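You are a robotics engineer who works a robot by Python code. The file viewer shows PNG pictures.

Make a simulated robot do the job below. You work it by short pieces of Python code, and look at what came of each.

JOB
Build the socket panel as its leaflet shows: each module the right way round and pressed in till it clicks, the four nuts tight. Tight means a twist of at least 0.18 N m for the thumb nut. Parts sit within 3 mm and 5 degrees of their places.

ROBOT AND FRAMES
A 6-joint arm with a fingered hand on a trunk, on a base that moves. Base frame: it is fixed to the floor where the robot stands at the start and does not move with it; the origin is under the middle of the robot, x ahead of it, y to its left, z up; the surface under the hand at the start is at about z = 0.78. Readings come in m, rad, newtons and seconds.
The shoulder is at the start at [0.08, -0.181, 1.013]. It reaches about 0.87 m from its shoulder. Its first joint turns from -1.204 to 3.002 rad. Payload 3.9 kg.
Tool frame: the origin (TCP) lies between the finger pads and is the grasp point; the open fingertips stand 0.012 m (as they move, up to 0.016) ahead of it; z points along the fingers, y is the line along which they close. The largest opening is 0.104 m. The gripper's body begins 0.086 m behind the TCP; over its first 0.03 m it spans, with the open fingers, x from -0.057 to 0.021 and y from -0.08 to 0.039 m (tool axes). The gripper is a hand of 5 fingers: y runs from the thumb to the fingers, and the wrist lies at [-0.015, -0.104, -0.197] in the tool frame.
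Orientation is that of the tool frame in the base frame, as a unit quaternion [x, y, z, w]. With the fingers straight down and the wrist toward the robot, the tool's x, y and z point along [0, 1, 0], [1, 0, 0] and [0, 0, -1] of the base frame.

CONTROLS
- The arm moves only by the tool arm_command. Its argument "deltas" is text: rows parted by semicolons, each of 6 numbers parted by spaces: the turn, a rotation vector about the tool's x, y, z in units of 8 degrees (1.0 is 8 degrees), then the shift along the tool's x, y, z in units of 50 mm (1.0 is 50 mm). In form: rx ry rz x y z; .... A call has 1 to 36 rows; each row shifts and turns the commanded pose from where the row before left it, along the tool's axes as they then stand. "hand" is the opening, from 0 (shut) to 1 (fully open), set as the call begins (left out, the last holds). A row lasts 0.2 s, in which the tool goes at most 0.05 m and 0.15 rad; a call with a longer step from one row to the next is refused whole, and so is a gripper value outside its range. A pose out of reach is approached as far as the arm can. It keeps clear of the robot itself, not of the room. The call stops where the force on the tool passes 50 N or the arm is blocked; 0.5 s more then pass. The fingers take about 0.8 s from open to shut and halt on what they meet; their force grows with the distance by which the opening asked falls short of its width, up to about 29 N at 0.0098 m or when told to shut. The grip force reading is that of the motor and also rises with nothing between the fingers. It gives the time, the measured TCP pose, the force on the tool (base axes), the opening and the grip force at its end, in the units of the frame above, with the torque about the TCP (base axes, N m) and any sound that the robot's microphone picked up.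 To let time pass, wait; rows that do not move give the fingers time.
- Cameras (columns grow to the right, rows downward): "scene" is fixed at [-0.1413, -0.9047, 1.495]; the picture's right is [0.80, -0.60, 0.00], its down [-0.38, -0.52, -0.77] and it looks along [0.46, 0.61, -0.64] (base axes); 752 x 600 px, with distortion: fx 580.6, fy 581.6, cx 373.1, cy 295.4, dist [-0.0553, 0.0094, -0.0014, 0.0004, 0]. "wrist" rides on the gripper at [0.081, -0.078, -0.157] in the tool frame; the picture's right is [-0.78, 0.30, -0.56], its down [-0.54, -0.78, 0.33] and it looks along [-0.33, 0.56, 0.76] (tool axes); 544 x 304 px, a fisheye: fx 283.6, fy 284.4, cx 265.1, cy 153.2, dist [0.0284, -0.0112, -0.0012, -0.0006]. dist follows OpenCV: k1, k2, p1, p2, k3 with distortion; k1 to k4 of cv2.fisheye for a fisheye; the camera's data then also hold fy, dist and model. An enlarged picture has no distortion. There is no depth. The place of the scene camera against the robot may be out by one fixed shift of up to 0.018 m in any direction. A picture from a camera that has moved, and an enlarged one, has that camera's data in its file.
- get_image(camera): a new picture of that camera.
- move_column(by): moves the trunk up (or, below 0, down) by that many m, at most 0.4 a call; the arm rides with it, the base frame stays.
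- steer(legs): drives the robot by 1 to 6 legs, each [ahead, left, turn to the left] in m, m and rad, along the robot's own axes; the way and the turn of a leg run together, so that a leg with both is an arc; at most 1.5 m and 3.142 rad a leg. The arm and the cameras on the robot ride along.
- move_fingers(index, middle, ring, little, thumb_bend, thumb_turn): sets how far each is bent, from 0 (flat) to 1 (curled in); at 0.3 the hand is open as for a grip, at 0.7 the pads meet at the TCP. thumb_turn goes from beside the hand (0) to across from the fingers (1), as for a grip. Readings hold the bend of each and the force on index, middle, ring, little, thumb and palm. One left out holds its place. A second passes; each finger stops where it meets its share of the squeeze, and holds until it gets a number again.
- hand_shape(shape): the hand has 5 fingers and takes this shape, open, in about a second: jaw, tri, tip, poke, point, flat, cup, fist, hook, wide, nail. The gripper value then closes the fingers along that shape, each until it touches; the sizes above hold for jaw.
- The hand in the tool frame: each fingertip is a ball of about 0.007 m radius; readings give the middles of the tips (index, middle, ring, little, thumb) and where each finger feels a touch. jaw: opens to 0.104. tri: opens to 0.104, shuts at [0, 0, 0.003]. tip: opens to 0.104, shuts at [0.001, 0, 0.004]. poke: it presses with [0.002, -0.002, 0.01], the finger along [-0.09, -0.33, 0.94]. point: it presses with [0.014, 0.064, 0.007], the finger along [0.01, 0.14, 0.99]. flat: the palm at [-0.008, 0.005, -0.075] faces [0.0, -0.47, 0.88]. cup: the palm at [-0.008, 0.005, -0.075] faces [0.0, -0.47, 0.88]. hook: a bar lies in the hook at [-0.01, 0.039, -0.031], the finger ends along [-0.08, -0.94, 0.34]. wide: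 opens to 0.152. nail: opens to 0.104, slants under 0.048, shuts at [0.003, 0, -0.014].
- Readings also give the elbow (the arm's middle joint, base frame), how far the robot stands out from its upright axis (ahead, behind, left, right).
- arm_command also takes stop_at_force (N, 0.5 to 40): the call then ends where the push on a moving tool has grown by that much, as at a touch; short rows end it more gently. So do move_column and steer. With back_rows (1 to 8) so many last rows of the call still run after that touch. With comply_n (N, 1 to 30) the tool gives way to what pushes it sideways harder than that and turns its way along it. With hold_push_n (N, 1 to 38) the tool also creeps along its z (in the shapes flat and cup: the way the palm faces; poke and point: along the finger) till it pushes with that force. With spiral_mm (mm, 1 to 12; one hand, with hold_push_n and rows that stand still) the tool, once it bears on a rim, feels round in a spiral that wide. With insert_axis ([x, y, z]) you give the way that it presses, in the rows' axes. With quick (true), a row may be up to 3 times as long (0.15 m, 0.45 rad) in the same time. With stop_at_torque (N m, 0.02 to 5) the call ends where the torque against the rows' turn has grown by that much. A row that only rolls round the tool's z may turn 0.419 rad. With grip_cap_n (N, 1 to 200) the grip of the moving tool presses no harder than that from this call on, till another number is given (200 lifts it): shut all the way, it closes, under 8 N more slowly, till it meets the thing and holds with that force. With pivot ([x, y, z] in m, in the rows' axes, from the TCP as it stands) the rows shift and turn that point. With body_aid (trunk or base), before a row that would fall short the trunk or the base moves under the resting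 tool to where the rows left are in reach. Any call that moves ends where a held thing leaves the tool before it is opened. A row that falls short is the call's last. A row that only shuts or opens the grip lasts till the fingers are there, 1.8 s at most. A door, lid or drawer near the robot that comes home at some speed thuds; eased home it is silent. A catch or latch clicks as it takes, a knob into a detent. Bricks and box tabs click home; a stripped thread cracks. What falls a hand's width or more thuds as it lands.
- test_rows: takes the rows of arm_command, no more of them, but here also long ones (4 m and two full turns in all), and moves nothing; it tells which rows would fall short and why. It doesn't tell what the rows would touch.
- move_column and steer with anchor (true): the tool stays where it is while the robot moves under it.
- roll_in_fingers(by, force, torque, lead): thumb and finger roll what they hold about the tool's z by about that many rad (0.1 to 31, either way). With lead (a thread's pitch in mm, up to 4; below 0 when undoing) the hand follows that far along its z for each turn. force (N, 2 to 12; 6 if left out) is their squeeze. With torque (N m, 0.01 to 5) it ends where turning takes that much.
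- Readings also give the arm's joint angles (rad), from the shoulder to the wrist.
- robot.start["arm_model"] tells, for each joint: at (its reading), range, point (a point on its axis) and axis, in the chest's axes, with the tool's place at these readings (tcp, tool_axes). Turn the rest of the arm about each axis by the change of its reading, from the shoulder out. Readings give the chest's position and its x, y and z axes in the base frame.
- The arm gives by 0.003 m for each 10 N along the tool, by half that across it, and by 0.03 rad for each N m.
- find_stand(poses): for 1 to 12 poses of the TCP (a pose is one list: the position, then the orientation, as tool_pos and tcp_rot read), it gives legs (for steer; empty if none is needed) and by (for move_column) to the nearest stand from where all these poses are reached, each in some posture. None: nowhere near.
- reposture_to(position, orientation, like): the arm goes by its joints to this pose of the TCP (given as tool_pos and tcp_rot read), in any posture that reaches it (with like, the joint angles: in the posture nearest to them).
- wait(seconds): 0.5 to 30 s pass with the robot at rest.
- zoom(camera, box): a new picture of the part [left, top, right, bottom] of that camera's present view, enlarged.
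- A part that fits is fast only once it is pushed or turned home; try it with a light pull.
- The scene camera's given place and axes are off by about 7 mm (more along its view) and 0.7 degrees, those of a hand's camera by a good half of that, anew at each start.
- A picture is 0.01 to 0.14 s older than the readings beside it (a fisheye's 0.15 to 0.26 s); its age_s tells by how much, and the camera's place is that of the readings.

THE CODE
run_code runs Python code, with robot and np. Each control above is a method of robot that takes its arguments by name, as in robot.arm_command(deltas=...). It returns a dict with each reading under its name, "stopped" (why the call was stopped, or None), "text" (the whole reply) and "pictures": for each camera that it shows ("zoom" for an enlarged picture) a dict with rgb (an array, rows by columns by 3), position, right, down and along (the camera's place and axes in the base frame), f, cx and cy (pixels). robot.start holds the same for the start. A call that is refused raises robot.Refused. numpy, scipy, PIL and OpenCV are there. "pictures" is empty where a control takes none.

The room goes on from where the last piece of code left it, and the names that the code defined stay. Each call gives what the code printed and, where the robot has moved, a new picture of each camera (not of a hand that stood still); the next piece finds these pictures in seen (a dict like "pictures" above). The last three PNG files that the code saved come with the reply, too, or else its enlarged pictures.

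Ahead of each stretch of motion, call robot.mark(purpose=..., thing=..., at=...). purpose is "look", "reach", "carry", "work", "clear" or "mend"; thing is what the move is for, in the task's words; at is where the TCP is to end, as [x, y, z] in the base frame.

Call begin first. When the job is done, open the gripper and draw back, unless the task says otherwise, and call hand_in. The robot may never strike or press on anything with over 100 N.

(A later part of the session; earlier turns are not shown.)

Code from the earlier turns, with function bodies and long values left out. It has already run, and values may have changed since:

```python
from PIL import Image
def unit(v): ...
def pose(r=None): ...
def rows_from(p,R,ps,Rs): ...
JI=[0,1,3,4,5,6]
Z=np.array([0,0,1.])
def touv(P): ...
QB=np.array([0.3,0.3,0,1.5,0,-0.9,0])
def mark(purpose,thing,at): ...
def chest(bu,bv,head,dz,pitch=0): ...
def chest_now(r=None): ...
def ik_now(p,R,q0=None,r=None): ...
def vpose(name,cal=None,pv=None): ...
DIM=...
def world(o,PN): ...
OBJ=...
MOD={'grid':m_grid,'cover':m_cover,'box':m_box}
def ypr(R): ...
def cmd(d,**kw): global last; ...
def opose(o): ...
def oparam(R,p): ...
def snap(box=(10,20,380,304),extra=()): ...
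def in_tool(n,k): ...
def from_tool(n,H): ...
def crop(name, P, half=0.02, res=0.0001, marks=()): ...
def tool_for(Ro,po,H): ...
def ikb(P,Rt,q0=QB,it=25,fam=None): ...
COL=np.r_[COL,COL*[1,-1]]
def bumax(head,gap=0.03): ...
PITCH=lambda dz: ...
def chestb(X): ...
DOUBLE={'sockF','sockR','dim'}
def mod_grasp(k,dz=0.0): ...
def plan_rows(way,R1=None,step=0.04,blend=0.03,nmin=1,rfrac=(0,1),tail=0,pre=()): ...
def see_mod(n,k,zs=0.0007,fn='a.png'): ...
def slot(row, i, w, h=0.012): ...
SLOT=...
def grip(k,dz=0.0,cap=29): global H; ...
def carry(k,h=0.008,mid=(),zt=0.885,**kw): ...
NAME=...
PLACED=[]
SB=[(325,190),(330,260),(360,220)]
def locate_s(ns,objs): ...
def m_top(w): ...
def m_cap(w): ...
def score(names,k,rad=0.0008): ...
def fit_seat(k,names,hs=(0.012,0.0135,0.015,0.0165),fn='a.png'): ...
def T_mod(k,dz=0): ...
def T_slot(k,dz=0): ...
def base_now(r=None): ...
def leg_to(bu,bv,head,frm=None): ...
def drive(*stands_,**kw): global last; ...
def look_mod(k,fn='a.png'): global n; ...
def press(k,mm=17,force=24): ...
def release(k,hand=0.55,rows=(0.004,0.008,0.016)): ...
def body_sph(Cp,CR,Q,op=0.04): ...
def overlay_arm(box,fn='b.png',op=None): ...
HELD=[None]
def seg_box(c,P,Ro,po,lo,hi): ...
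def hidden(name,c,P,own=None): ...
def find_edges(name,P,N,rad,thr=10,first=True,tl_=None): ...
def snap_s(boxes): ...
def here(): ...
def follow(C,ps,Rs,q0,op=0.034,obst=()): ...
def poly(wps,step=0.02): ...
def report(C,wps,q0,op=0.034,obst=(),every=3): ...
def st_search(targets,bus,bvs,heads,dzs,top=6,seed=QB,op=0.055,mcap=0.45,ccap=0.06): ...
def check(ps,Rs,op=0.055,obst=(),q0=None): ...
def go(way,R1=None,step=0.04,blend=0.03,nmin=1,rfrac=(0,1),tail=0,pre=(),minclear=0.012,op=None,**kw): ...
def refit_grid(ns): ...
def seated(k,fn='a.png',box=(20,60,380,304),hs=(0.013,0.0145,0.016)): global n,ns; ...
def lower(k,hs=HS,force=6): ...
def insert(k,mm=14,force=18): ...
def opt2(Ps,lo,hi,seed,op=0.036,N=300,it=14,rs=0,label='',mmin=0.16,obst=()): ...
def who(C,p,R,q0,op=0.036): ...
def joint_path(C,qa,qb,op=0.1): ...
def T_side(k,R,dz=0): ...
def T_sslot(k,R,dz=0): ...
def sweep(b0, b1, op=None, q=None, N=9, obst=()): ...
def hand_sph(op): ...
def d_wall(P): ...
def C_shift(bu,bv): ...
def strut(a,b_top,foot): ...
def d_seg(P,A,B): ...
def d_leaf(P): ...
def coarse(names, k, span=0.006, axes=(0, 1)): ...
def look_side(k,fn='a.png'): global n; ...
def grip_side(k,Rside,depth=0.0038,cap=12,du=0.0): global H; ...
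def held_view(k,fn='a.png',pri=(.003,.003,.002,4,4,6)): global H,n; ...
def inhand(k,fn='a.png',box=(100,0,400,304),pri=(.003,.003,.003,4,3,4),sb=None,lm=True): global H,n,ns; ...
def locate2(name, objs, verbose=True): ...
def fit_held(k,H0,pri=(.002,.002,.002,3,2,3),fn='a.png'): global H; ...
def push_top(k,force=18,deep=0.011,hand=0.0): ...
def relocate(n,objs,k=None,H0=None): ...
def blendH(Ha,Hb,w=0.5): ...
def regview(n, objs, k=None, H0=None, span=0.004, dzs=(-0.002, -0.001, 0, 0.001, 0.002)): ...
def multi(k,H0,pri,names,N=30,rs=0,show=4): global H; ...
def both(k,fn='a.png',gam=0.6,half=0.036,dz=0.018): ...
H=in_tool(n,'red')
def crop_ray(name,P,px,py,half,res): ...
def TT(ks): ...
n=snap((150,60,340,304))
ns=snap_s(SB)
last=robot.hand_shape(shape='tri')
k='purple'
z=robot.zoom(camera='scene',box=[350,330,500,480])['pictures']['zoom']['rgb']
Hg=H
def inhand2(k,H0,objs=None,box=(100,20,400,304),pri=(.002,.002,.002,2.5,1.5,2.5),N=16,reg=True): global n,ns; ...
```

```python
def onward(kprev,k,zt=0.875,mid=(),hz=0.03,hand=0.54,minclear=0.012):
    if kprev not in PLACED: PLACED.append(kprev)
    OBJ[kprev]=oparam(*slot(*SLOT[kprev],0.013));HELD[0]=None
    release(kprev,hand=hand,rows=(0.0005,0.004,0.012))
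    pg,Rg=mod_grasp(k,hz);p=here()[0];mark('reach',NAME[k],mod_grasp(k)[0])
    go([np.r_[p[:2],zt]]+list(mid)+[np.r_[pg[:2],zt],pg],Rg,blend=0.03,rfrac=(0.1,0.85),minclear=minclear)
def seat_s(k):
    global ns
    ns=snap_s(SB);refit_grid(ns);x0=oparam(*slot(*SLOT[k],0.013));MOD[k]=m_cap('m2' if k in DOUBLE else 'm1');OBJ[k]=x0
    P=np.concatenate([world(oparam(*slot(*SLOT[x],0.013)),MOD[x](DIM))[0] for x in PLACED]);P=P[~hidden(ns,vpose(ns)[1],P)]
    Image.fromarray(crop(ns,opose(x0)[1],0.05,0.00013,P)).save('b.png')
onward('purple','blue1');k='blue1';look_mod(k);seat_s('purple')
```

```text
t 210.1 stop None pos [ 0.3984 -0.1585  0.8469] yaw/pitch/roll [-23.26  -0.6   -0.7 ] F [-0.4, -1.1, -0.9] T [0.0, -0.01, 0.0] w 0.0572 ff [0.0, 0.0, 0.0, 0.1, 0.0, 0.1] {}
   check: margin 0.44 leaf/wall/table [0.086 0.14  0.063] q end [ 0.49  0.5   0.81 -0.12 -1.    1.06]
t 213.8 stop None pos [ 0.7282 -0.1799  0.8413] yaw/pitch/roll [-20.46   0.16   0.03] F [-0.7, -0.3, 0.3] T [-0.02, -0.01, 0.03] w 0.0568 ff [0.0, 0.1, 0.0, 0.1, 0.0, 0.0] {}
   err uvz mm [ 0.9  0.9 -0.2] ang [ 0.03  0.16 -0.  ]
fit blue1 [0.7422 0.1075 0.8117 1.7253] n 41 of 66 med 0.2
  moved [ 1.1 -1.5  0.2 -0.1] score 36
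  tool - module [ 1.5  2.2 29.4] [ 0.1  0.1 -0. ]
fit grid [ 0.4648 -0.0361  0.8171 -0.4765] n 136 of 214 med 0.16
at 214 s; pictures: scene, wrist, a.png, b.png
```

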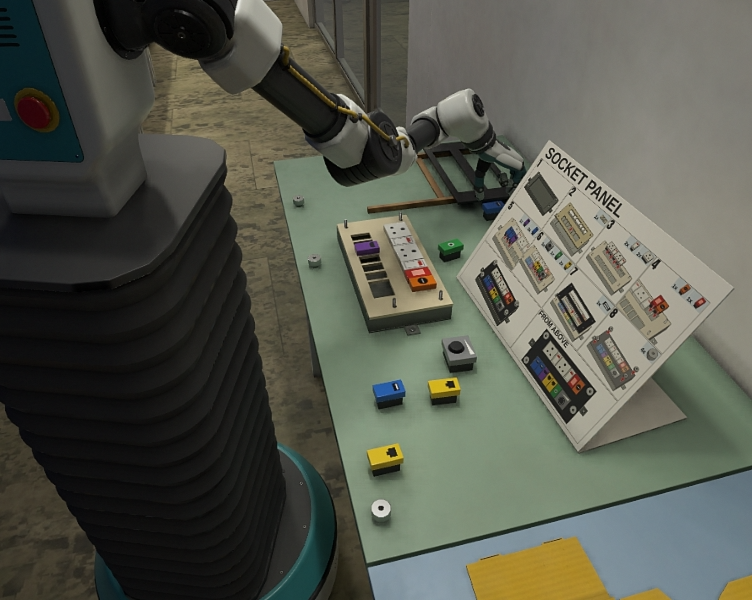

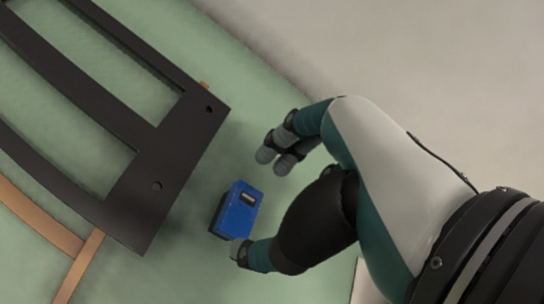

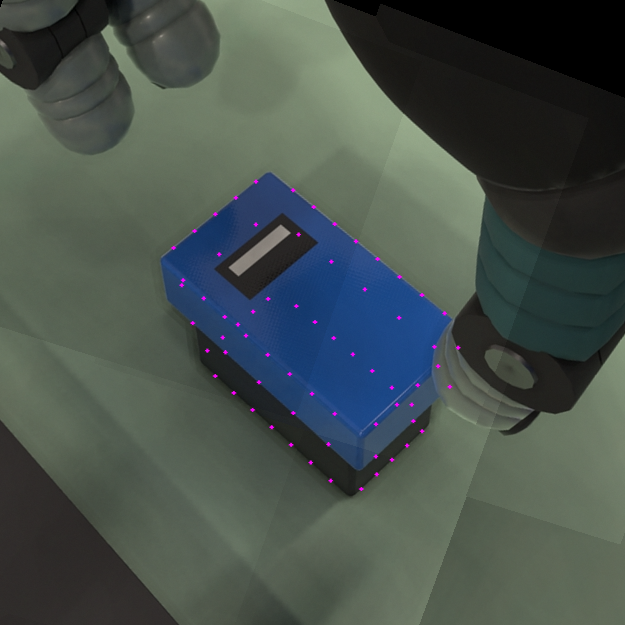

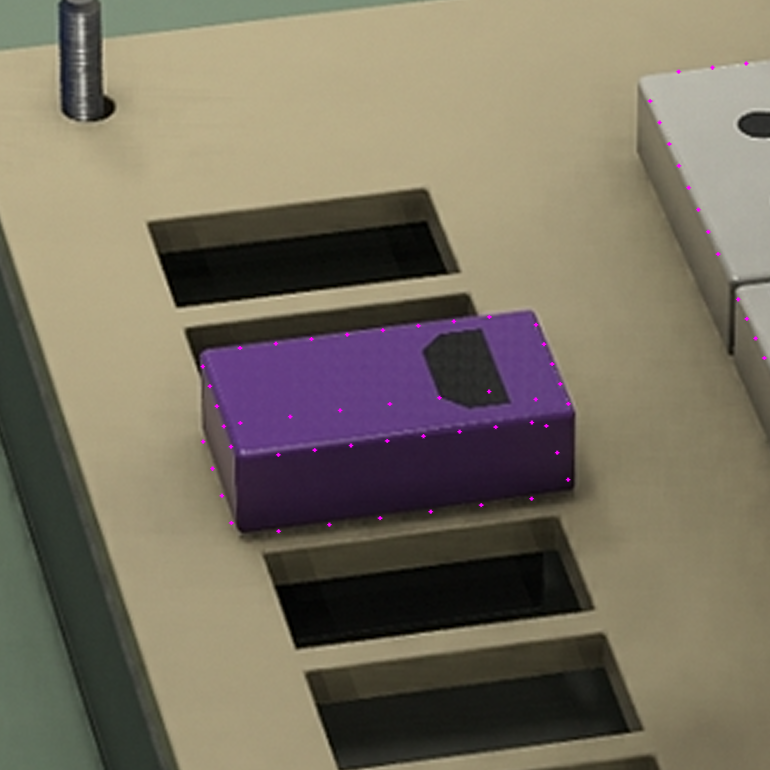

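```python
grip(k,0.001);Hg=H
carry(k,h=0.007,zt=0.885)
inhand2(k,Hg)
```

```text
check: margin 0.37 leaf/wall/table [0.123 0.138 0.034] q end [ 0.52  0.48  0.67 -0.16 -0.89  1.1 ]
t 214.5 stop None pos [ 0.7269 -0.181   0.813 ] yaw/pitch/roll [-20.46   0.19  -0.13] F [0.4, 0.3, 0.2] T [0.01, 0.02, 0.02] w 0.0568 ff [0.1, 0.0, 0.1, 0.0, 0.0, 0.0] {}
   err uvz mm [-1.   0.9  0.3] ang [-0.13  0.19  0.12]
t 216.1 stop None pos [ 0.7264 -0.1807  0.8126] yaw/pitch/roll [-20.46   0.16   0.03] F [-0.1, 0.0, 0.3] T [0.01, -0.02, 0.0] w 0.0348 ff [14.0, 12.8, 0.0, 0.0, 26.9, 0.0] {}
  >> ['mean force: [0.01, -0.22, 0.01]', 'touch: [[0.008, 0.0209, 0.0045], [-0.0098, 0.0208, 0.0029], -, -, [0.0001, -0.0231, 0.0027]]']
[[0.0087, 0.0248, 0.0036], [-0.0089, 0.0251, 0.003], [-0.0252, -0.007, -0.0607], [-0.0355, -0.0065, -0.0657], [0.0, -0.0283, 0.0032]]
would fall short: row 11 (row 11: the arm would meet the robot's body; short by 0.02 m and 0.0 rad; the last pose is in reach with the trunk moved by -0.15 m; with body_aid the robot looks for a place from which the rows are in reach)
fingertips at the last pose, as now bent (base frame): [[0.444, -0.115, 0.851], [0.437, -0.132, 0.852], [0.401, -0.134, 0.915], [0.397, -0.144, 0.921], [0.392, -0.103, 0.852]]
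Traceback (most recent call last):
  File "code148", line 2, in <module>
    carry(k,h=0.007,zt=0.885)
    ~~~~~^^^^^^^^^^^^^^^^^^^^
  File "code51", line 6, in carry
    go(([a] if p0[2]<zt-0.01 else [])+list(mid)+[b,pt],Rt,blend=0.035,rfrac=(0.1,0.85),**kw)
    ~~^^^^^^^^^^^^^^^^^^^^^^^^^^^^^^^^^^^^^^^^^^^^^^^^^^^^^^^^^^^^^^^^^^^^^^^^^^^^^^^^^^^^^^
  File "code69", line 8, in go
    if not tx.startswith('every row'): print(tx);raise RuntimeError('short')
                                                 ^^^^^^^^^^^^^^^^^^^^^^^^^^^
RuntimeError: short
at 216 s; pictures: scene, wrist
```

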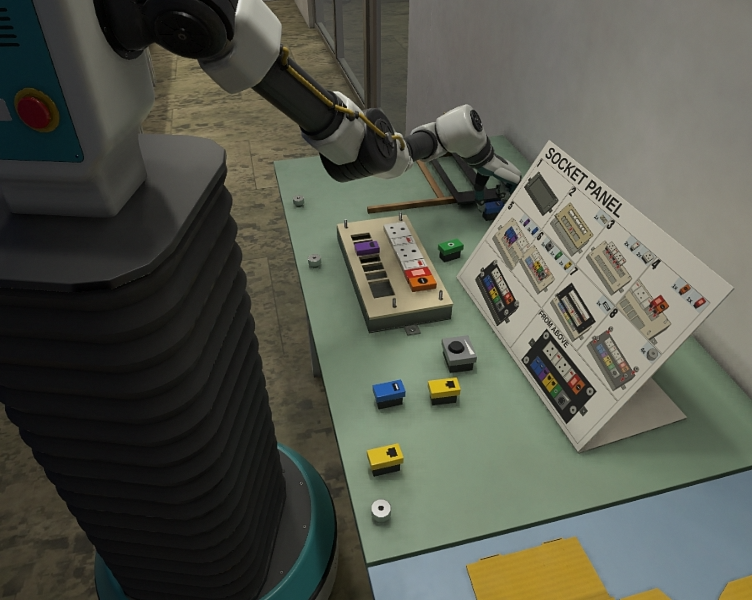

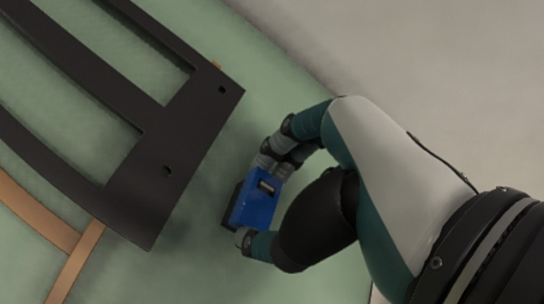

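```python
Cn=chest_now()
def elb(C,T):
    Q,m,pts=ikb((C[1].T@(T[0]-C[0]))[None],(C[1].T@T[1])[None],QB);return Q[0,JI].round(2),round(m[0],2),pts[0,2].round(3)
for k_ in['blue1','blue2','purple']: print('S1',k_,elb(Cn,T_slot(k_,0.06)))
ks=['blue2','dim','yel1','yel2','green']
T=[T_mod(k_) for k_ in ks]+[T_slot('blue1'),T_slot('blue1',0.06),T_slot('dim'),T_slot('dim',0.06)]+[T_mod(k_,0.07) for k_ in ['yel2','blue2','green']]
st_search(T,np.arange(-0.14,0.04,0.02),np.arange(0.08,0.3,0.02),np.arange(-20,6,3),[0.3],top=6,ccap=0.01)
for S2 in[(-0.06,0.2,-10),(-0.1,0.16,-8),(-0.08,0.18,-11)]:
    C2=chest(*S2,0.3,PITCH(0.3));print(S2)
    for k_ in['blue1','blue2','dim']: print('   ',k_,elb(C2,T_slot(k_,0.06)),elb(C2,T_slot(k_,0.0)))
    print('   green',elb(C2,T_mod('green')),'yel2',elb(C2,T_mod('yel2')))
```

```text
S1 blue1 (array([-0.16, -0.03,  2.01, -0.63, -1.58,  1.13]), np.float64(0.37), array([ 0.016, -0.169, -0.33 ]))
S1 blue2 (array([-0.24,  0.01,  2.08, -0.6 , -1.59,  1.15]), np.float64(0.41), array([-0.011, -0.181, -0.327]))
S1 purple (array([-0.32,  0.05,  2.14, -0.56, -1.58,  1.18]), np.float64(0.37), array([-0.038, -0.197, -0.321]))
[ -0.06   0.2  -14.     0.3 ] m [0.5  0.51 0.5  0.42 0.45 0.31 0.29 0.82 0.68 0.24 0.28 0.56] clear [0.169 0.044 0.092 0.211 0.013 0.162 0.183 0.116 0.145 0.234 0.197 0.031]
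[ -0.06   0.2  -17.     0.3 ] m [0.59 0.42 0.41 0.36 0.33 0.25 0.23 0.75 0.71 0.34 0.41 0.5 ] clear [0.169 0.044 0.092 0.211 0.013 0.162 0.183 0.116 0.145 0.234 0.197 0.031]
[ -0.04   0.2  -17.     0.3 ] m [0.53 0.6  0.58 0.5  0.49 0.24 0.21 0.77 0.64 0.26 0.32 0.5 ] clear [0.169 0.044 0.092 0.211 0.013 0.162 0.183 0.116 0.145 0.234 0.197 0.031]
[ -0.02   0.22 -17.     0.3 ] m [0.48 0.64 0.59 0.38 0.53 0.29 0.26 0.77 0.6  0.23 0.2  0.55] clear [0.169 0.044 0.092 0.211 0.013 0.162 0.183 0.116 0.145 0.234 0.197 0.031]
[ -0.02   0.22 -20.     0.3 ] m [0.57 0.57 0.52 0.32 0.48 0.23 0.2  0.78 0.63 0.33 0.36 0.49] clear [0.169 0.044 0.092 0.211 0.013 0.162 0.183 0.116 0.145 0.234 0.197 0.031]
[ -0.08   0.18 -14.     0.3 ] m [0.56 0.43 0.47 0.51 0.19 0.27 0.24 0.75 0.73 0.28 0.39 0.52] clear [0.169 0.044 0.092 0.211 0.013 0.162 0.183 0.116 0.145 0.234 0.197 0.031]
(-0.06, 0.2, -10)
    blue1 (array([ 0.04, -0.02,  1.88, -0.16, -1.29,  0.21]), np.float64(0.38), array([ 0.082, -0.171, -0.328])) (array([ 0.01, -0.02,  1.71, -0.17, -1.09,  0.25]), np.float64(0.38), array([ 0.071, -0.172, -0.329]))
    blue2 (array([ 0.02,  0.07,  1.9 , -0.07, -1.29,  0.24]), np.float64(0.47), array([ 0.074, -0.202, -0.328])) (array([-0.01,  0.06,  1.73, -0.09, -1.09,  0.26]), np.float64(0.46), array([ 0.065, -0.198, -0.329]))
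    dim (array([-0.17,  0.65,  1.88,  0.37, -1.07,  0.47]), np.float64(0.63), array([ 0.025, -0.377, -0.263])) (array([-0.14,  0.52,  1.7 ,  0.3 , -0.94,  0.36]), np.float64(0.81), array([ 0.029, -0.343, -0.287]))
   green (array([ 0.58,  0.21,  0.87,  0.29, -0.82, -0.18]), np.float64(0.57), array([ 0.24 , -0.248, -0.253])) yel2 (array([-0.09,  1.06,  0.77,  1.79, -0.63, -0.86]), np.float64(0.41), array([ 0.054, -0.466, -0.162]))
(-0.1, 0.16, -8)
    blue1 (array([ 0.16, -0.08,  1.73, -0.23, -1.26,  0.25]), np.float64(0.33), array([ 0.12 , -0.154, -0.32 ])) (array([ 0.13, -0.06,  1.56, -0.24, -1.07,  0.29]), np.float64(0.34), array([ 0.111, -0.157, -0.322]))
    blue2 (array([ 0.14,  0.01,  1.76, -0.15, -1.27,  0.26]), np.float64(0.41), array([ 0.113, -0.18 , -0.322])) (array([ 0.11,  0.  ,  1.59, -0.17, -1.07,  0.29]), np.float64(0.41), array([ 0.104, -0.18 , -0.324]))
    dim (array([-0.02,  0.5 ,  1.79,  0.28, -1.15,  0.4 ]), np.float64(0.72), array([ 0.064, -0.338, -0.288])) (array([-0.01,  0.42,  1.62,  0.22, -0.99,  0.33]), np.float64(0.82), array([ 0.066, -0.312, -0.301]))
   green (array([ 0.8 ,  0.17,  0.48,  0.24, -0.65, -0.18]), np.float64(0.18), array([ 0.294, -0.234, -0.204])) yel2 (array([-0.17,  1.05,  0.95,  1.6 , -0.54, -0.56]), np.float64(0.42), array([ 0.04 , -0.465, -0.166]))
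(-0.08, 0.18, -11)
    blue1 (array([ 0.12, -0.1 ,  1.78, -0.21, -1.26,  0.18]), np.float64(0.31), array([ 0.109, -0.147, -0.322])) (array([ 0.09, -0.08,  1.61, -0.22, -1.07,  0.23]), np.float64(0.32), array([ 0.098, -0.152, -0.324]))
    blue2 (array([ 0.1 , -0.01,  1.8 , -0.13, -1.27,  0.2 ]), np.float64(0.39), array([ 0.103, -0.175, -0.324])) (array([ 0.07, -0.01,  1.64, -0.15, -1.08,  0.23]), np.float64(0.39), array([ 0.093, -0.176, -0.326]))
    dim (array([-0.03,  0.5 ,  1.82,  0.3 , -1.14,  0.35]), np.float64(0.7), array([ 0.06 , -0.338, -0.288])) (array([-0.02,  0.42,  1.64,  0.25, -0.99,  0.28]), np.float64(0.82), array([ 0.061, -0.313, -0.301]))
   green (array([ 0.72,  0.15,  0.64,  0.25, -0.73, -0.2 ]), np.float64(0.34), array([ 0.276, -0.229, -0.225])) yel2 (array([-0.05,  1.02,  0.86,  1.6 , -0.62, -0.7 ]), np.float64(0.45), array([ 0.059, -0.46 , -0.173]))
at 216 s; pictures: none, as the robot has not moved
```

```python
print(COL)
def st_search2(targets,bus,bvs,heads,dzs,top=6,seed=QB,mcap=0.4,ey=0.195):
    S=[(a,b,c,d) for a in bus for b in bvs for c in heads for d in dzs if a<=bumax(c,0.025) and min(np.hypot(0.35-a,lv-b) for lv in(0.46,-0.52,-0.63))>0.36];Ps=[];Rs=[]
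    for s in S:
        Cp,CR=chest(*s,PITCH(s[3]))
        for p,R in targets: Ps.append(CR.T@(p-Cp));Rs.append(CR.T@R)
    Q,m,pts=ikb(np.array(Ps),np.array(Rs),seed);e=pts[:,2];de=np.maximum(-e[:,1]-ey,e[:,0]-0.25)
    m=m.reshape(len(S),-1);de=de.reshape(len(S),-1);sc=np.minimum(np.minimum(m.min(1),mcap),0.2+de.min(1)*10)+0.02*m.min(1)
    for i in np.argsort(-sc)[:top]: print(np.round(S[i],3),'m',m[i].round(2),'elbow',de[i].min().round(3))
    return S,m,de
_=st_search2(T,np.arange(-0.14,0.06,0.02),np.arange(0.08,0.34,0.02),np.arange(-20,10,3),[0.3])
T2=[T_mod(k_) for k_ in ks[:4]]+[T_slot('blue1'),T_slot('blue1',0.06),T_slot('dim'),T_slot('dim',0.06)]+[T_mod(k_,0.07) for k_ in ['yel2','blue2']]
print('without green');_=st_search2(T2,np.arange(-0.2,0.06,0.02),np.arange(-0.1,0.34,0.02),np.arange(-20,25,3),[0.3])
```

```text
[[ 0.15   0.11 ]
 [ 0.11   0.16 ]
 [-0.17   0.16 ]
 [-0.225  0.1  ]
 [ 0.15  -0.11 ]
 [ 0.11  -0.16 ]
 [-0.17  -0.16 ]
 [-0.225 -0.1  ]]
[-0.14  0.14  1.    0.3 ] m [ 0.28  0.46  0.51  0.3  -0.01  0.49  0.5   0.83  0.75  0.14 -0.    0.51] elbow 0.012
[-0.14  0.16  1.    0.3 ] m [ 0.27  0.33  0.41  0.36 -0.01  0.54  0.56  0.8   0.72  0.25 -0.    0.52] elbow 0.029
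[-0.14  0.12  1.    0.3 ] m [ 0.3   0.55  0.51  0.2  -0.01  0.44  0.44  0.87  0.74 -0.01 -0.    0.51] elbow -0.004
[-0.1   0.18 -2.    0.3 ] m [ 0.21  0.56  0.5   0.35  0.44  0.51  0.53  0.78  0.67  0.23 -0.01  0.76] elbow 0.018
[-0.12  0.18  1.    0.3 ] m [ 0.19  0.44  0.45  0.32  0.31  0.58  0.61  0.75  0.6   0.26 -0.01  0.69] elbow 0.043
[-0.1   0.16 -2.    0.3 ] m [ 0.22  0.58  0.49  0.3   0.45  0.45  0.46  0.82  0.65 -0.   -0.01  0.72] elbow -0.001
without green
[-0.2  -0.06  1.    0.3 ] m [0.74 0.37 0.69 0.51 0.19 0.16 0.46 0.47 0.31 0.74] elbow -0.004
[-0.2  -0.08  4.    0.3 ] m [0.74 0.48 0.71 0.48 0.21 0.18 0.47 0.48 0.15 0.7 ] elbow -0.001
[-0.2 -0.1  4.   0.3] m [0.77 0.48 0.73 0.53 0.18 0.16 0.43 0.44 0.25 0.77] elbow -0.005
[-0.2  -0.04 -2.    0.3 ] m [0.74 0.22 0.63 0.54 0.17 0.14 0.45 0.45 0.41 0.78] elbow -0.005
[-0.2  -0.08  1.    0.3 ] m [0.77 0.38 0.71 0.55 0.17 0.14 0.42 0.42 0.37 0.8 ] elbow -0.01
[-0.2  -0.04  1.    0.3 ] m [0.71 0.35 0.67 0.47 0.21 0.19 0.5  0.51 0.25 0.67] elbow -0.011
at 216 s; pictures: none, as the robot has not moved
```

```python
base_T=[T_mod(k_) for k_ in ks[:4]]+[T_slot('blue1'),T_slot('blue1',0.055),T_slot('dim'),T_slot('dim',0.055)]+[T_mod(k_,0.04) for k_ in ['yel2','blue2','yel1']]
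for dzs in([0.3],[0.32],[0.26,0.22]):
    print(dzs);_=st_search2(base_T+[T_mod('green')],np.arange(-0.16,0.06,0.02),np.arange(0.08,0.34,0.02),np.arange(-20,10,2),dzs,top=4,ey=0.19)
print('without green');_=st_search2(base_T,np.arange(-0.26,0.0,0.02),np.arange(-0.14,0.2,0.02),np.arange(-10,25,3),[0.3],ey=0.19)
```

```text
[0.3]
[-0.08  0.2  -8.    0.3 ] m [0.37 0.49 0.47 0.33 0.43 0.44 0.82 0.69 0.28 0.27 0.56 0.44] elbow -0.001
[-0.1   0.18 -6.    0.3 ] m [0.37 0.46 0.49 0.41 0.43 0.43 0.84 0.72 0.25 0.28 0.56 0.28] elbow -0.003
[-0.04  0.22 -6.    0.3 ] m [0.12 0.55 0.46 0.29 0.51 0.52 0.7  0.54 0.2  0.12 0.39 0.73] elbow 0.025
[-0.12  0.14 -2.    0.3 ] m [0.31 0.57 0.53 0.28 0.41 0.41 0.86 0.72 0.12 0.21 0.53 0.15] elbow -0.007
[0.32]
[-0.1   0.18 -4.    0.32] m [0.32 0.36 0.37 0.27 0.46 0.47 0.76 0.76 0.29 0.24 0.55 0.17] elbow 0.009
[-0.1   0.16 -2.    0.32] m [0.25 0.53 0.47 0.36 0.45 0.45 0.78 0.72 0.37 0.15 0.5  0.29] elbow 0.004
[-0.1   0.18 -2.    0.32] m [0.26 0.42 0.42 0.27 0.5  0.52 0.74 0.74 0.16 0.14 0.5  0.29] elbow 0.021
[-0.06  0.2  -8.    0.32] m [0.32 0.53 0.5  0.25 0.42 0.42 0.76 0.68 0.3  0.23 0.55 0.51] elbow -0.006
[0.26, 0.22]
[ -0.14   0.22 -12.     0.22] m [0.41 0.24 0.22 0.24 0.45 0.46 0.84 0.72 0.31 0.28 0.49 0.26] elbow 0.004
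[ -0.1    0.22 -12.     0.26] m [0.44 0.39 0.35 0.19 0.43 0.43 0.83 0.69 0.31 0.29 0.6  0.42] elbow -0.003
[ -0.14   0.22 -10.     0.22] m [0.34 0.33 0.31 0.29 0.5  0.51 0.82 0.7  0.24 0.15 0.54 0.36] elbow 0.021
[ -0.12   0.2  -10.     0.26] m [0.45 0.37 0.39 0.41 0.42 0.42 0.86 0.72 0.28 0.29 0.6  0.26] elbow -0.005
without green
[-0.12  0.18 -4.    0.3 ] m [0.37 0.27 0.31 0.32 0.48 0.49 0.82 0.77 0.27 0.29 0.56] elbow 0.015
[-0.22 -0.08  8.    0.3 ] m [0.69 0.39 0.67 0.41 0.29 0.27 0.56 0.58 0.32 0.68 0.78] elbow 0.007
[-0.22 -0.12 11.    0.3 ] m [0.73 0.48 0.71 0.44 0.26 0.27 0.54 0.56 0.29 0.71 0.8 ] elbow 0.019
[-0.22 -0.06  5.    0.3 ] m [0.69 0.26 0.66 0.44 0.27 0.25 0.55 0.56 0.39 0.72 0.78] elbow 0.006
[-0.16  0.12  2.    0.3 ] m [0.33 0.36 0.51 0.27 0.47 0.48 0.85 0.82 0.34 0.25 0.54] elbow 0.013
[-0.22 -0.1   8.    0.3 ] m [0.73 0.4  0.69 0.46 0.26 0.25 0.52 0.54 0.36 0.74 0.81] elbow 0.017
at 216 s; pictures: none, as the robot has not moved
```

```python
def rel_now(stand,T,dz=0.3):
    C1=chest(*stand,dz,PITCH(dz));C0=chest(*base_now(),dz,PITCH(dz));M=C0[1]@C1[1].T
    return C0[0]+M@(T[0]-C1[0]),M@T[1]
def test_at(stand,Ts,pre=()):
    L=list(pre)+[rel_now(stand,T_) for T_ in Ts];p,R=pose()
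    tx=robot.test_rows(deltas=rows_from(p,R,[a for a,_ in L],[b for _,b in L]))['text'];print('  ',tx.split('\nfingertips')[0][:400])
S2=(-0.08,0.2,-7.5);p,R=pose();pre=[(p+0.07*Z,R)]
test_at(S2,[T_slot('blue1',0.06),T_slot('blue1',-0.012),T_slot('blue1',0.05),T_slot('dim',0.06),T_mod('blue2',0.04),T_mod('blue2'),T_mod('blue2',0.04),T_mod('yel2',0.04),T_mod('yel2')],pre)
test_at(S2,[T_slot('blue1',0.06),T_mod('green',0.06),T_mod('green'),T_slot('dim',0.06),T_mod('dim',0.05),T_mod('dim'),T_mod('yel1',0.04),T_mod('yel1')],pre)
test_at((S2[0],S2[1]-0.012,S2[2]),[T_slot('blue1',0.06),T_slot('blue1',-0.012)],pre)
pa,Ra=rel_now(S2,tool_for(*slot(*SLOT['blue1'],0.068),Hg));print(touv(pa),ypr(Ra))
qa=ik_now(pa,Ra)[0];sweep(base_now(),S2,q=qa,op=0.045,N=15)
```

```text
every row is in reach
   every row is in reach
   every row is in reach
[0.42961167 0.19632928 0.88611401] [32.62279455  0.         -0.        ]
   sweep: leaf 0.186 wall 0.434 column 0.085 [] tool [[0.43, 0.196, 0.886], [0.447, 0.126, 0.886], [0.43, 0.055, 0.886]]
at 216 s; pictures: scene, wrist
```

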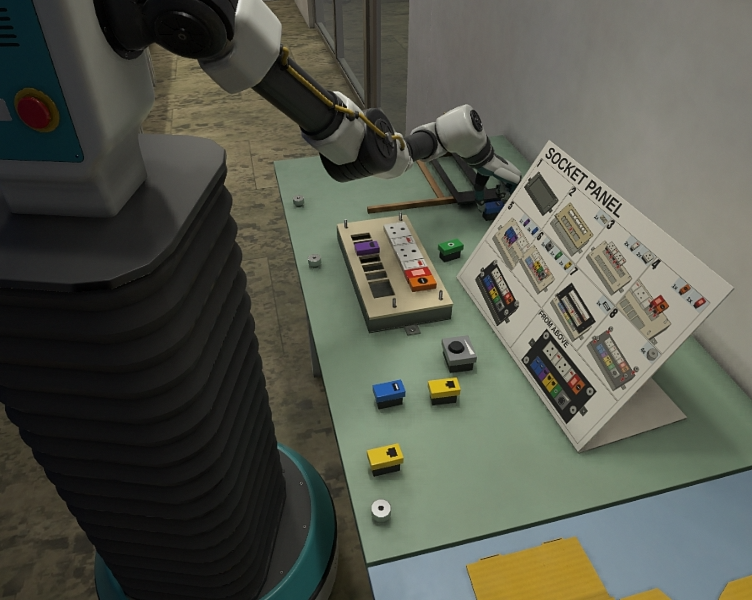

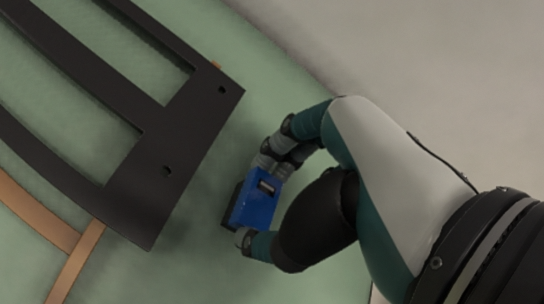

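```python
H=Hg;mark('carry','blue module',slot(*SLOT['blue1'],0.013)[1])
p,R=pose()
go([np.r_[p[:2],0.886],pa],Ra,blend=0.04,rfrac=(0.12,1))
drive(S2)
pt,Rt=tool_for(*slot(*SLOT[k],0.039),Hg);print(touv(pt-pose()[0])*1000)
go(pt,Rt,step=0.02,nmin=3)
inhand2(k,Hg)
```

```text
check: margin 0.46 leaf/wall/table [0.119 0.151 0.051] q end [ 0.06  0.06  1.85 -0.11 -1.28  0.27]
t 219.8 stop None pos [0.4707 0.0169 0.8841] yaw/pitch/roll [32.61 -0.11  0.2 ] F [-0.5, 0.1, -0.9] T [-0.03, 0.02, 0.0] w 0.0346 ff [14.2, 12.9, 0.0, 0.0, 27.2, 0.0] {}
  >> ['touch: [[0.0089, 0.0215, 0.0044], [-0.0091, 0.021, 0.0031], -, -, [0.0007, -0.0239, 0.003]]']
   err uvz mm [-0.5 -2.1 -2. ] ang [ 0.2  -0.11 -0.01]
t 222.8 stop None pos [ 0.4147 -0.1192  0.8828] yaw/pitch/roll [-23.26   0.1   -0.06] F [-0.2, -0.2, -0.9] T [0.02, -0.05, -0.01] w 0.0345 ff [14.0, 12.9, 0.1, 0.1, 26.9, 0.0] {}
   base [-0.079  0.2   -8.136] tool uvz [0.429 0.047 0.883]
[  0.65260382   8.07539601 -25.68599234]
   check: margin 0.43 leaf/wall/table [0.179 0.463 0.078] q end [ 0.05  0.03  1.76 -0.14 -1.18  0.27]
t 224.1 stop None pos [ 0.4182 -0.1125  0.8568] yaw/pitch/roll [-22.75   0.1   -0.06] F [-0.1, 0.3, -1.1] T [0.02, -0.01, -0.02] w 0.0345 ff [14.0, 12.9, 0.0, 0.0, 26.9, 0.1] {}
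  >> ['touch: [[0.0086, 0.0215, 0.0034], [-0.0082, 0.0206, 0.0026], -, -, [0.0002, -0.0244, 0.0021]]']
   err uvz mm [ 0.  -0.5 -0.3] ang [-0.06  0.1   0.03]
fit grid [ 0.4648 -0.0362  0.8171 -0.4805] n 122 of 214 med 0.16
  best [0.79 1.   0.4  2.  ] per dz [np.float64(0.67), np.float64(0.7), np.float64(0.75), np.float64(0.77), np.float64(0.79)]
  reg 68 0.2 [-0.1  0.8 -0.9  1.1  0.1 -1.6] view - reading [1.4 1.1 1.2]
  coarse [ 3.87705e+01 -9.00000e-04  2.70000e-03]
  sc 29.5 top [ 1.3  4.4 38.3] bottom [0.97 2.58 6.39] yaw,tilts [-0.4 -3.2  0.7]
  sc 28.6 top [ 1.   4.8 39.4] bottom [0.55 2.94 7.42] yaw,tilts [-0.6 -3.4  0.8]
  sc 27.4 top [ 0.8  3.7 39.7] bottom [0.56 3.17 7.67] yaw,tilts [ 0.1 -1.   0.4]
  H [ 3.7 -0.4  1.8]
at 224 s; pictures: scene, wrist, a.png
```

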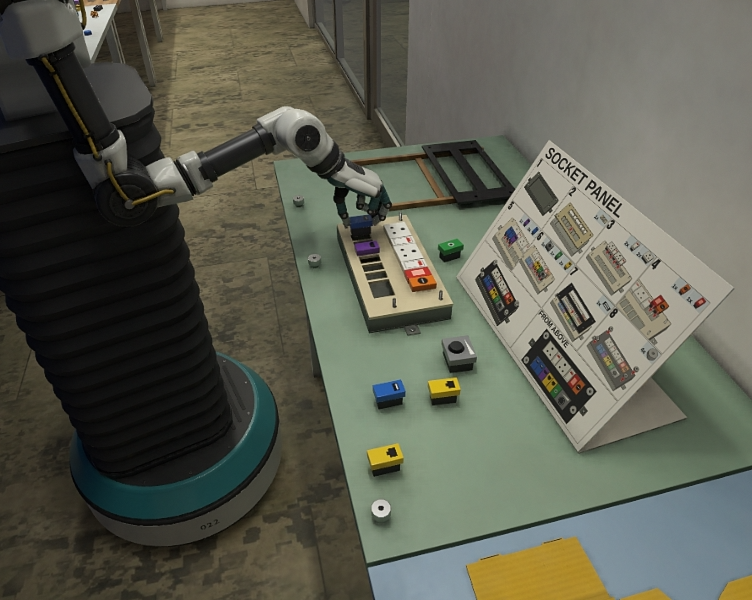

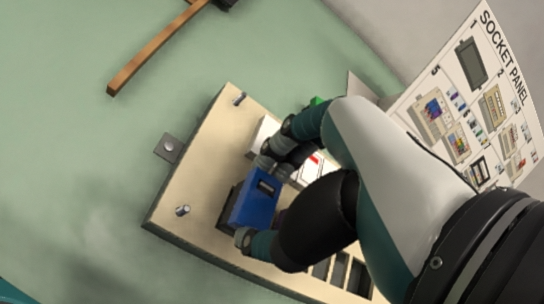

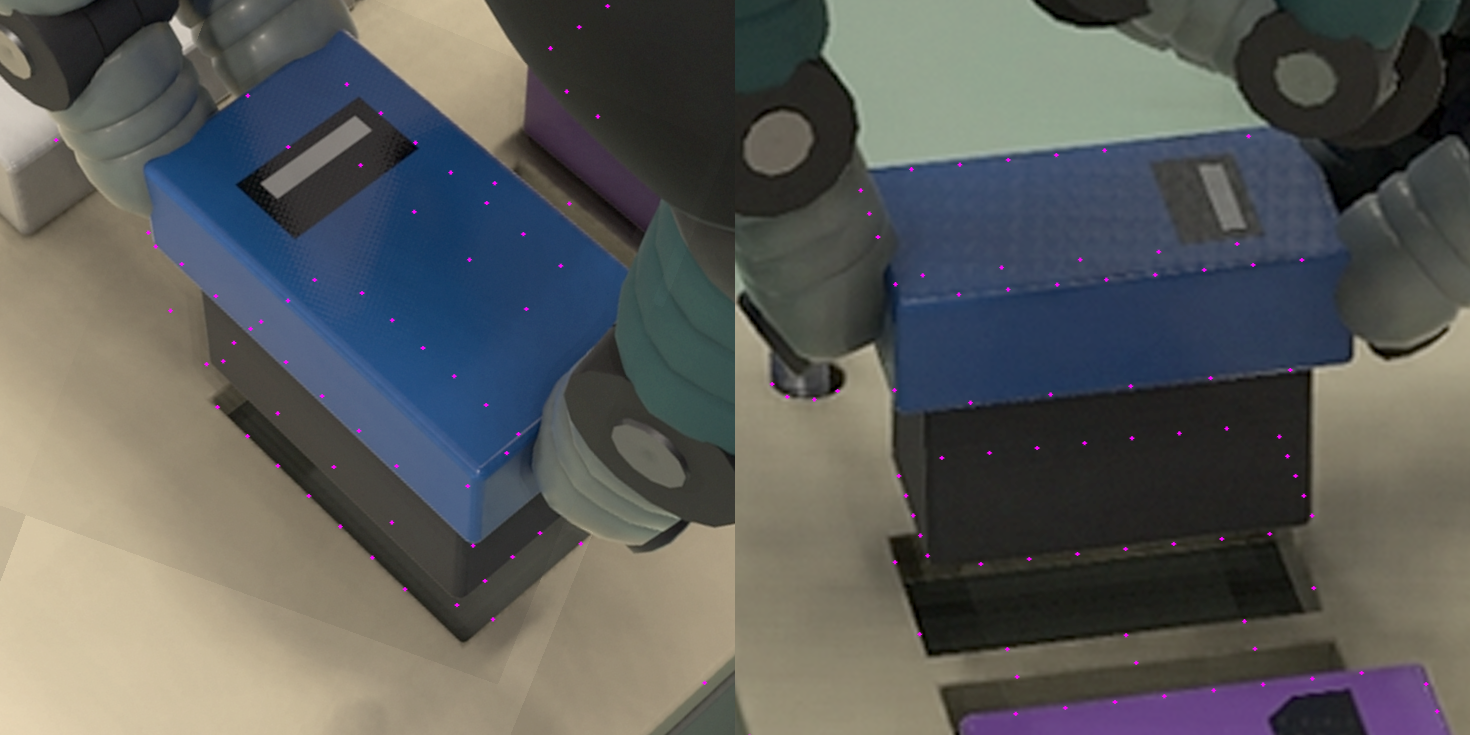

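```python
def held_fit(k,H0,pri=(.003,.003,.003,2.5,1.5,2.5),dzs=(-0.002,-0.001,0,0.001,0.002,0.003),N=12):
    res=[]
    for dz_ in dzs:
        OBJ[k]=from_tool(n,H0)+[0,0,dz_,0,0,0];sc=coarse([n,ns],k,0.003);res.append((sc[0],OBJ[k].copy()))
    print('  coarse',[round(r[0]) for r in res]);OBJ[k]=max(res,key=lambda r:r[0])[1]
    multi(k,in_tool(n,k),pri,[n,ns],N=N,show=3);both(k,half=0.042 if k=='dim' else 0.036,gam=0.75)
def inhand2(k,H0,objs=None,box=(100,20,400,304)):
    global n,ns
    n=snap(box);ns=snap_s(SB);HELD[0]=k;OBJ[k]=from_tool(n,H0);refit_grid(ns)
    regview(n,objs or ['grid']+PLACED,k,H0,dzs=(-0.002,-0.001,0,0.001,0.002,0.003));held_fit(k,H0)
held_fit(k,Hg)
```

```text
coarse [31, 34, 39, 47, 41, 34]
  sc 46.9 top [-0.1  1.3 41.3] bottom [0.06 0.93 9.33] yaw,tilts [-0.5 -0.6 -0.3]
  sc 45.0 top [-0.1  1.1 41.3] bottom [0.03 1.   9.34] yaw,tilts [-0.4 -0.3 -0.2]
  sc 42.9 top [ 1.   1.3 41.3] bottom [1.19 0.92 9.34] yaw,tilts [-0.3 -0.7 -0.4]
  H [ 0.7 -1.2 -0.4]
at 224 s; pictures: a.png
```

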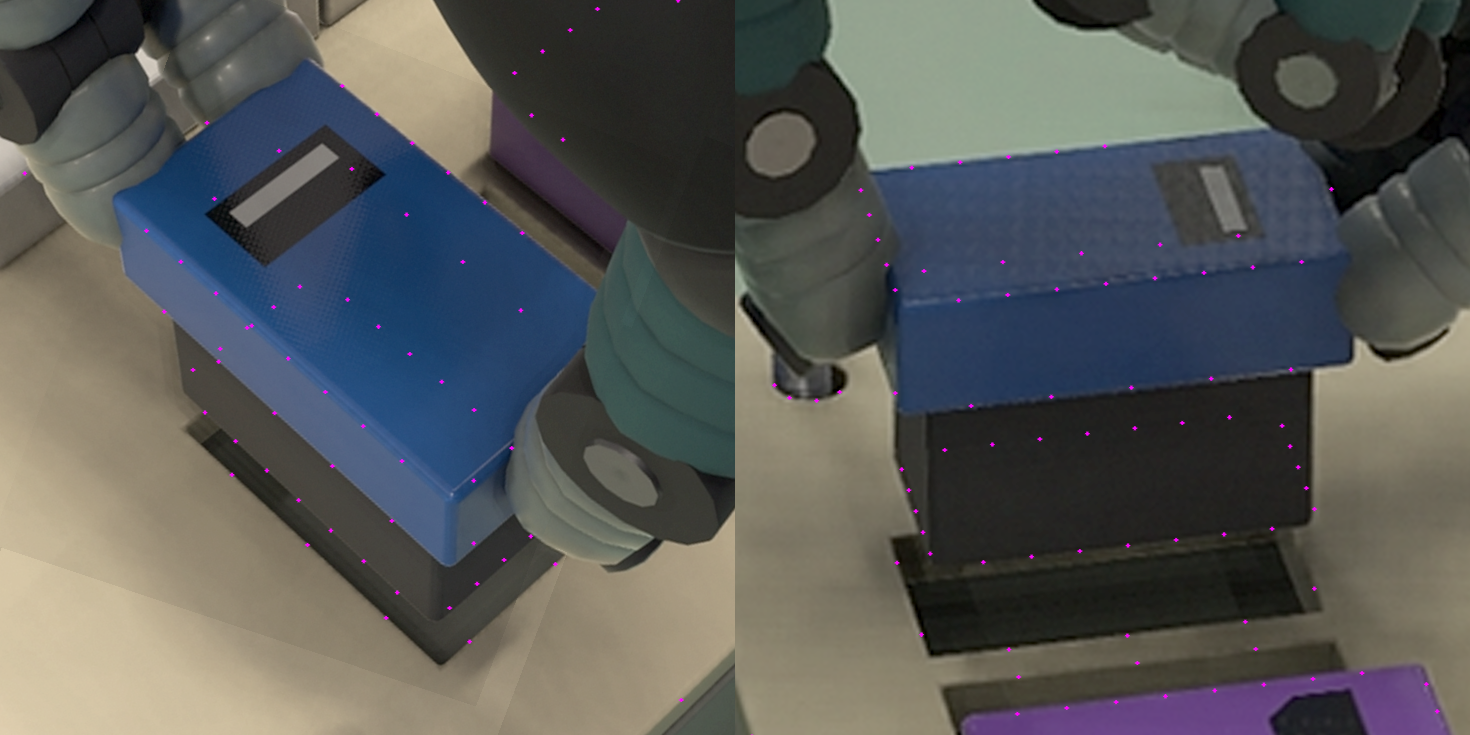

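```python
OBJ[k][0]-=0.0003;H=in_tool(n,k)
ok=insert(k)
```

```text
t 226.3 stop stopped in row 8: the force on the tool changed by as much as was asked; the commanded pose now lies on the row's line, as far along as the tool got pos [ 0.4194 -0.1137  0.8338] yaw/pitch/roll [-22.27  -0.16   0.38] F [-0.5, 0.9, -0.3] T [-0.01, 0.0, 0.0] w 0.0345 ff [14.1, 13.3, 0.0, 0.0, 27.2, 0.1] {}
  >> ['touch: [[0.0075, 0.0213, 0.0041], [-0.0093, 0.0208, 0.0029], -, -, [0.0002, -0.0235, 0.0035]]', "stopped in row 8: the force on the tool changed by as much as was asked; the commanded pose now lies on the row's line, as far along as the tool got"]
  top above grid about 17.1
t 227.8 stop None pos [ 0.4191 -0.1136  0.8296] yaw/pitch/roll [-22.17  -0.7    0.19] F [-2.1, -1.6, 13.2] T [0.11, 0.22, 0.0] w 0.0346 ff [15.1, 13.5, 0.1, 0.0, 35.3, 0.0] {'heard': 'snap'}
  >> ['touch: [[0.0092, 0.021, 0.0042], [-0.0091, 0.0211, 0.0027], -, -, [0.0004, -0.0253, 0.0043]]', 'heard: snap']
  top above grid about 12.9 heard snap
at 228 s; pictures: scene, wrist
```

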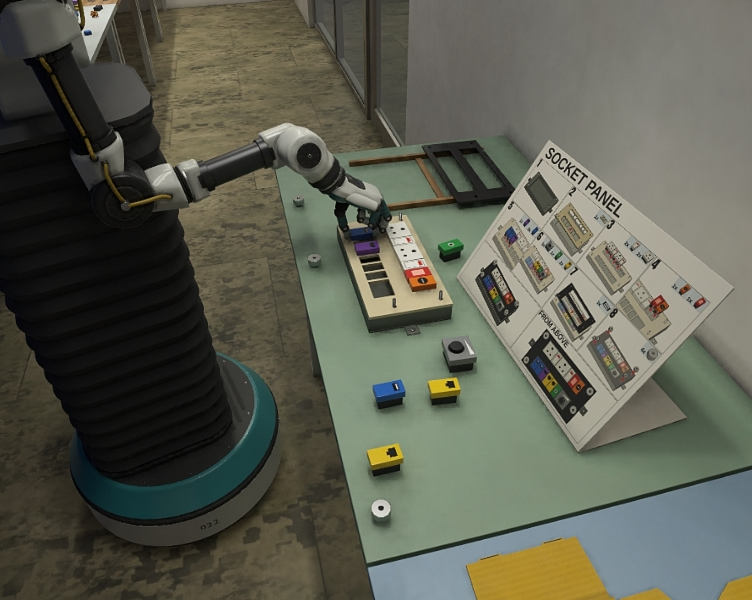

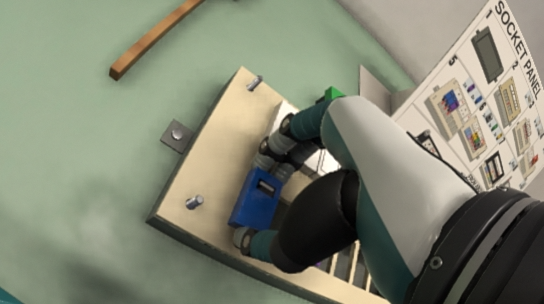

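```python
def unload():
    fz=last['wrist_force'][2]
    if fz>4:
        p,R=pose();cmd('0 0 0 %.5f %.5f %.5f'%tuple(R.T@Z*0.0005*(fz-1)/0.05))
def onward(kprev,k,zt=0.868,mid=(),hz=0.03,hand=0.54,minclear=0.012,obst=(),back=0.05):
    if kprev not in PLACED: PLACED.append(kprev)
    OBJ[kprev]=oparam(*slot(*SLOT[kprev],0.013));HELD[0]=None
    pg,Rg=mod_grasp(k,hz);mark('clear',NAME[kprev],pose()[0]+0.016*Z);unload()
    release(kprev,hand=hand,rows=(0.0005,0.004,0.012))
    p=here()[0];mark('reach',NAME[k],mod_grasp(k)[0]);e=unit(np.r_[(p-pg)[:2],0])
    way=[np.r_[p[:2],zt]]+list(mid)+[np.r_[(pg+e*back)[:2],zt-0.004],pg]
    d,ps,Rs=plan_rows(way,Rg,0.04,0.025,1,(0.1,0.85));print('  obst',check(ps+[mod_grasp(k)[0]],Rs+[Rg],0.056,obst)[1].round(3))
    go(way,Rg,blend=0.025,rfrac=(0.1,0.85),minclear=minclear)
onward('blue1','blue2',obst=('dim','yel1','yel2'),back=0.07);k='blue2';look_mod(k);seat_s('blue1')
```

```text
t 228.3 stop None pos [ 0.4191 -0.1137  0.8298] yaw/pitch/roll [-22.17  -0.22   0.29] F [-1.0, -0.5, 4.3] T [-0.01, 0.02, 0.02] w 0.0346 ff [14.5, 13.2, 0.0, 0.0, 29.2, 0.1] {}
  >> ['touch: [[0.009, 0.0207, 0.0041], [-0.0086, 0.0201, 0.0024], -, -, [0.001, -0.0242, 0.0035]]']
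t 230.6 stop None pos [ 0.4189 -0.1126  0.8439] yaw/pitch/roll [-22.17  -0.06   0.32] F [0.2, 0.1, -0.3] T [0.0, -0.01, 0.02] w 0.058 ff [0.0, 0.0, 0.1, 0.0, 0.0, 0.0] {}
   check: margin 0.29 leaf/wall/table [0.142 0.451 0.033 0.058 0.006 0.064] q end [-0.32  1.03  1.27  1.22 -0.46 -0.12]
  obst [0.142 0.451 0.033 0.058 0.006 0.064]
   check: margin 0.29 leaf/wall/table [0.141 0.45  0.063] q end [-0.46  1.15  1.38  1.21 -0.4   0.05]
t 234.5 stop None pos [ 0.2223 -0.4574  0.8428] yaw/pitch/roll [-21.76   0.06   0.09] F [-0.3, 0.0, 0.1] T [-0.03, 0.03, 0.01] w 0.0562 ff [0.1, 0.0, 0.1, 0.0, 0.0, 0.1] {}
   err uvz mm [-2.   0.1  0.4] ang [ 0.09  0.06 -0.35]
fit blue2 [ 0.3808 -0.3386  0.8119  0.6591] n 45 of 66 med 0.17
  moved [-0.4  0.3 -0.5 -0.2] score 35
  tool - module [ 0.9 -1.3 30. ] [-0.1 -0.   0.2]
fit grid [ 0.4648 -0.036   0.8171 -0.4776] n 120 of 214 med 0.13
at 235 s; pictures: scene, wrist, a.png, b.png
```

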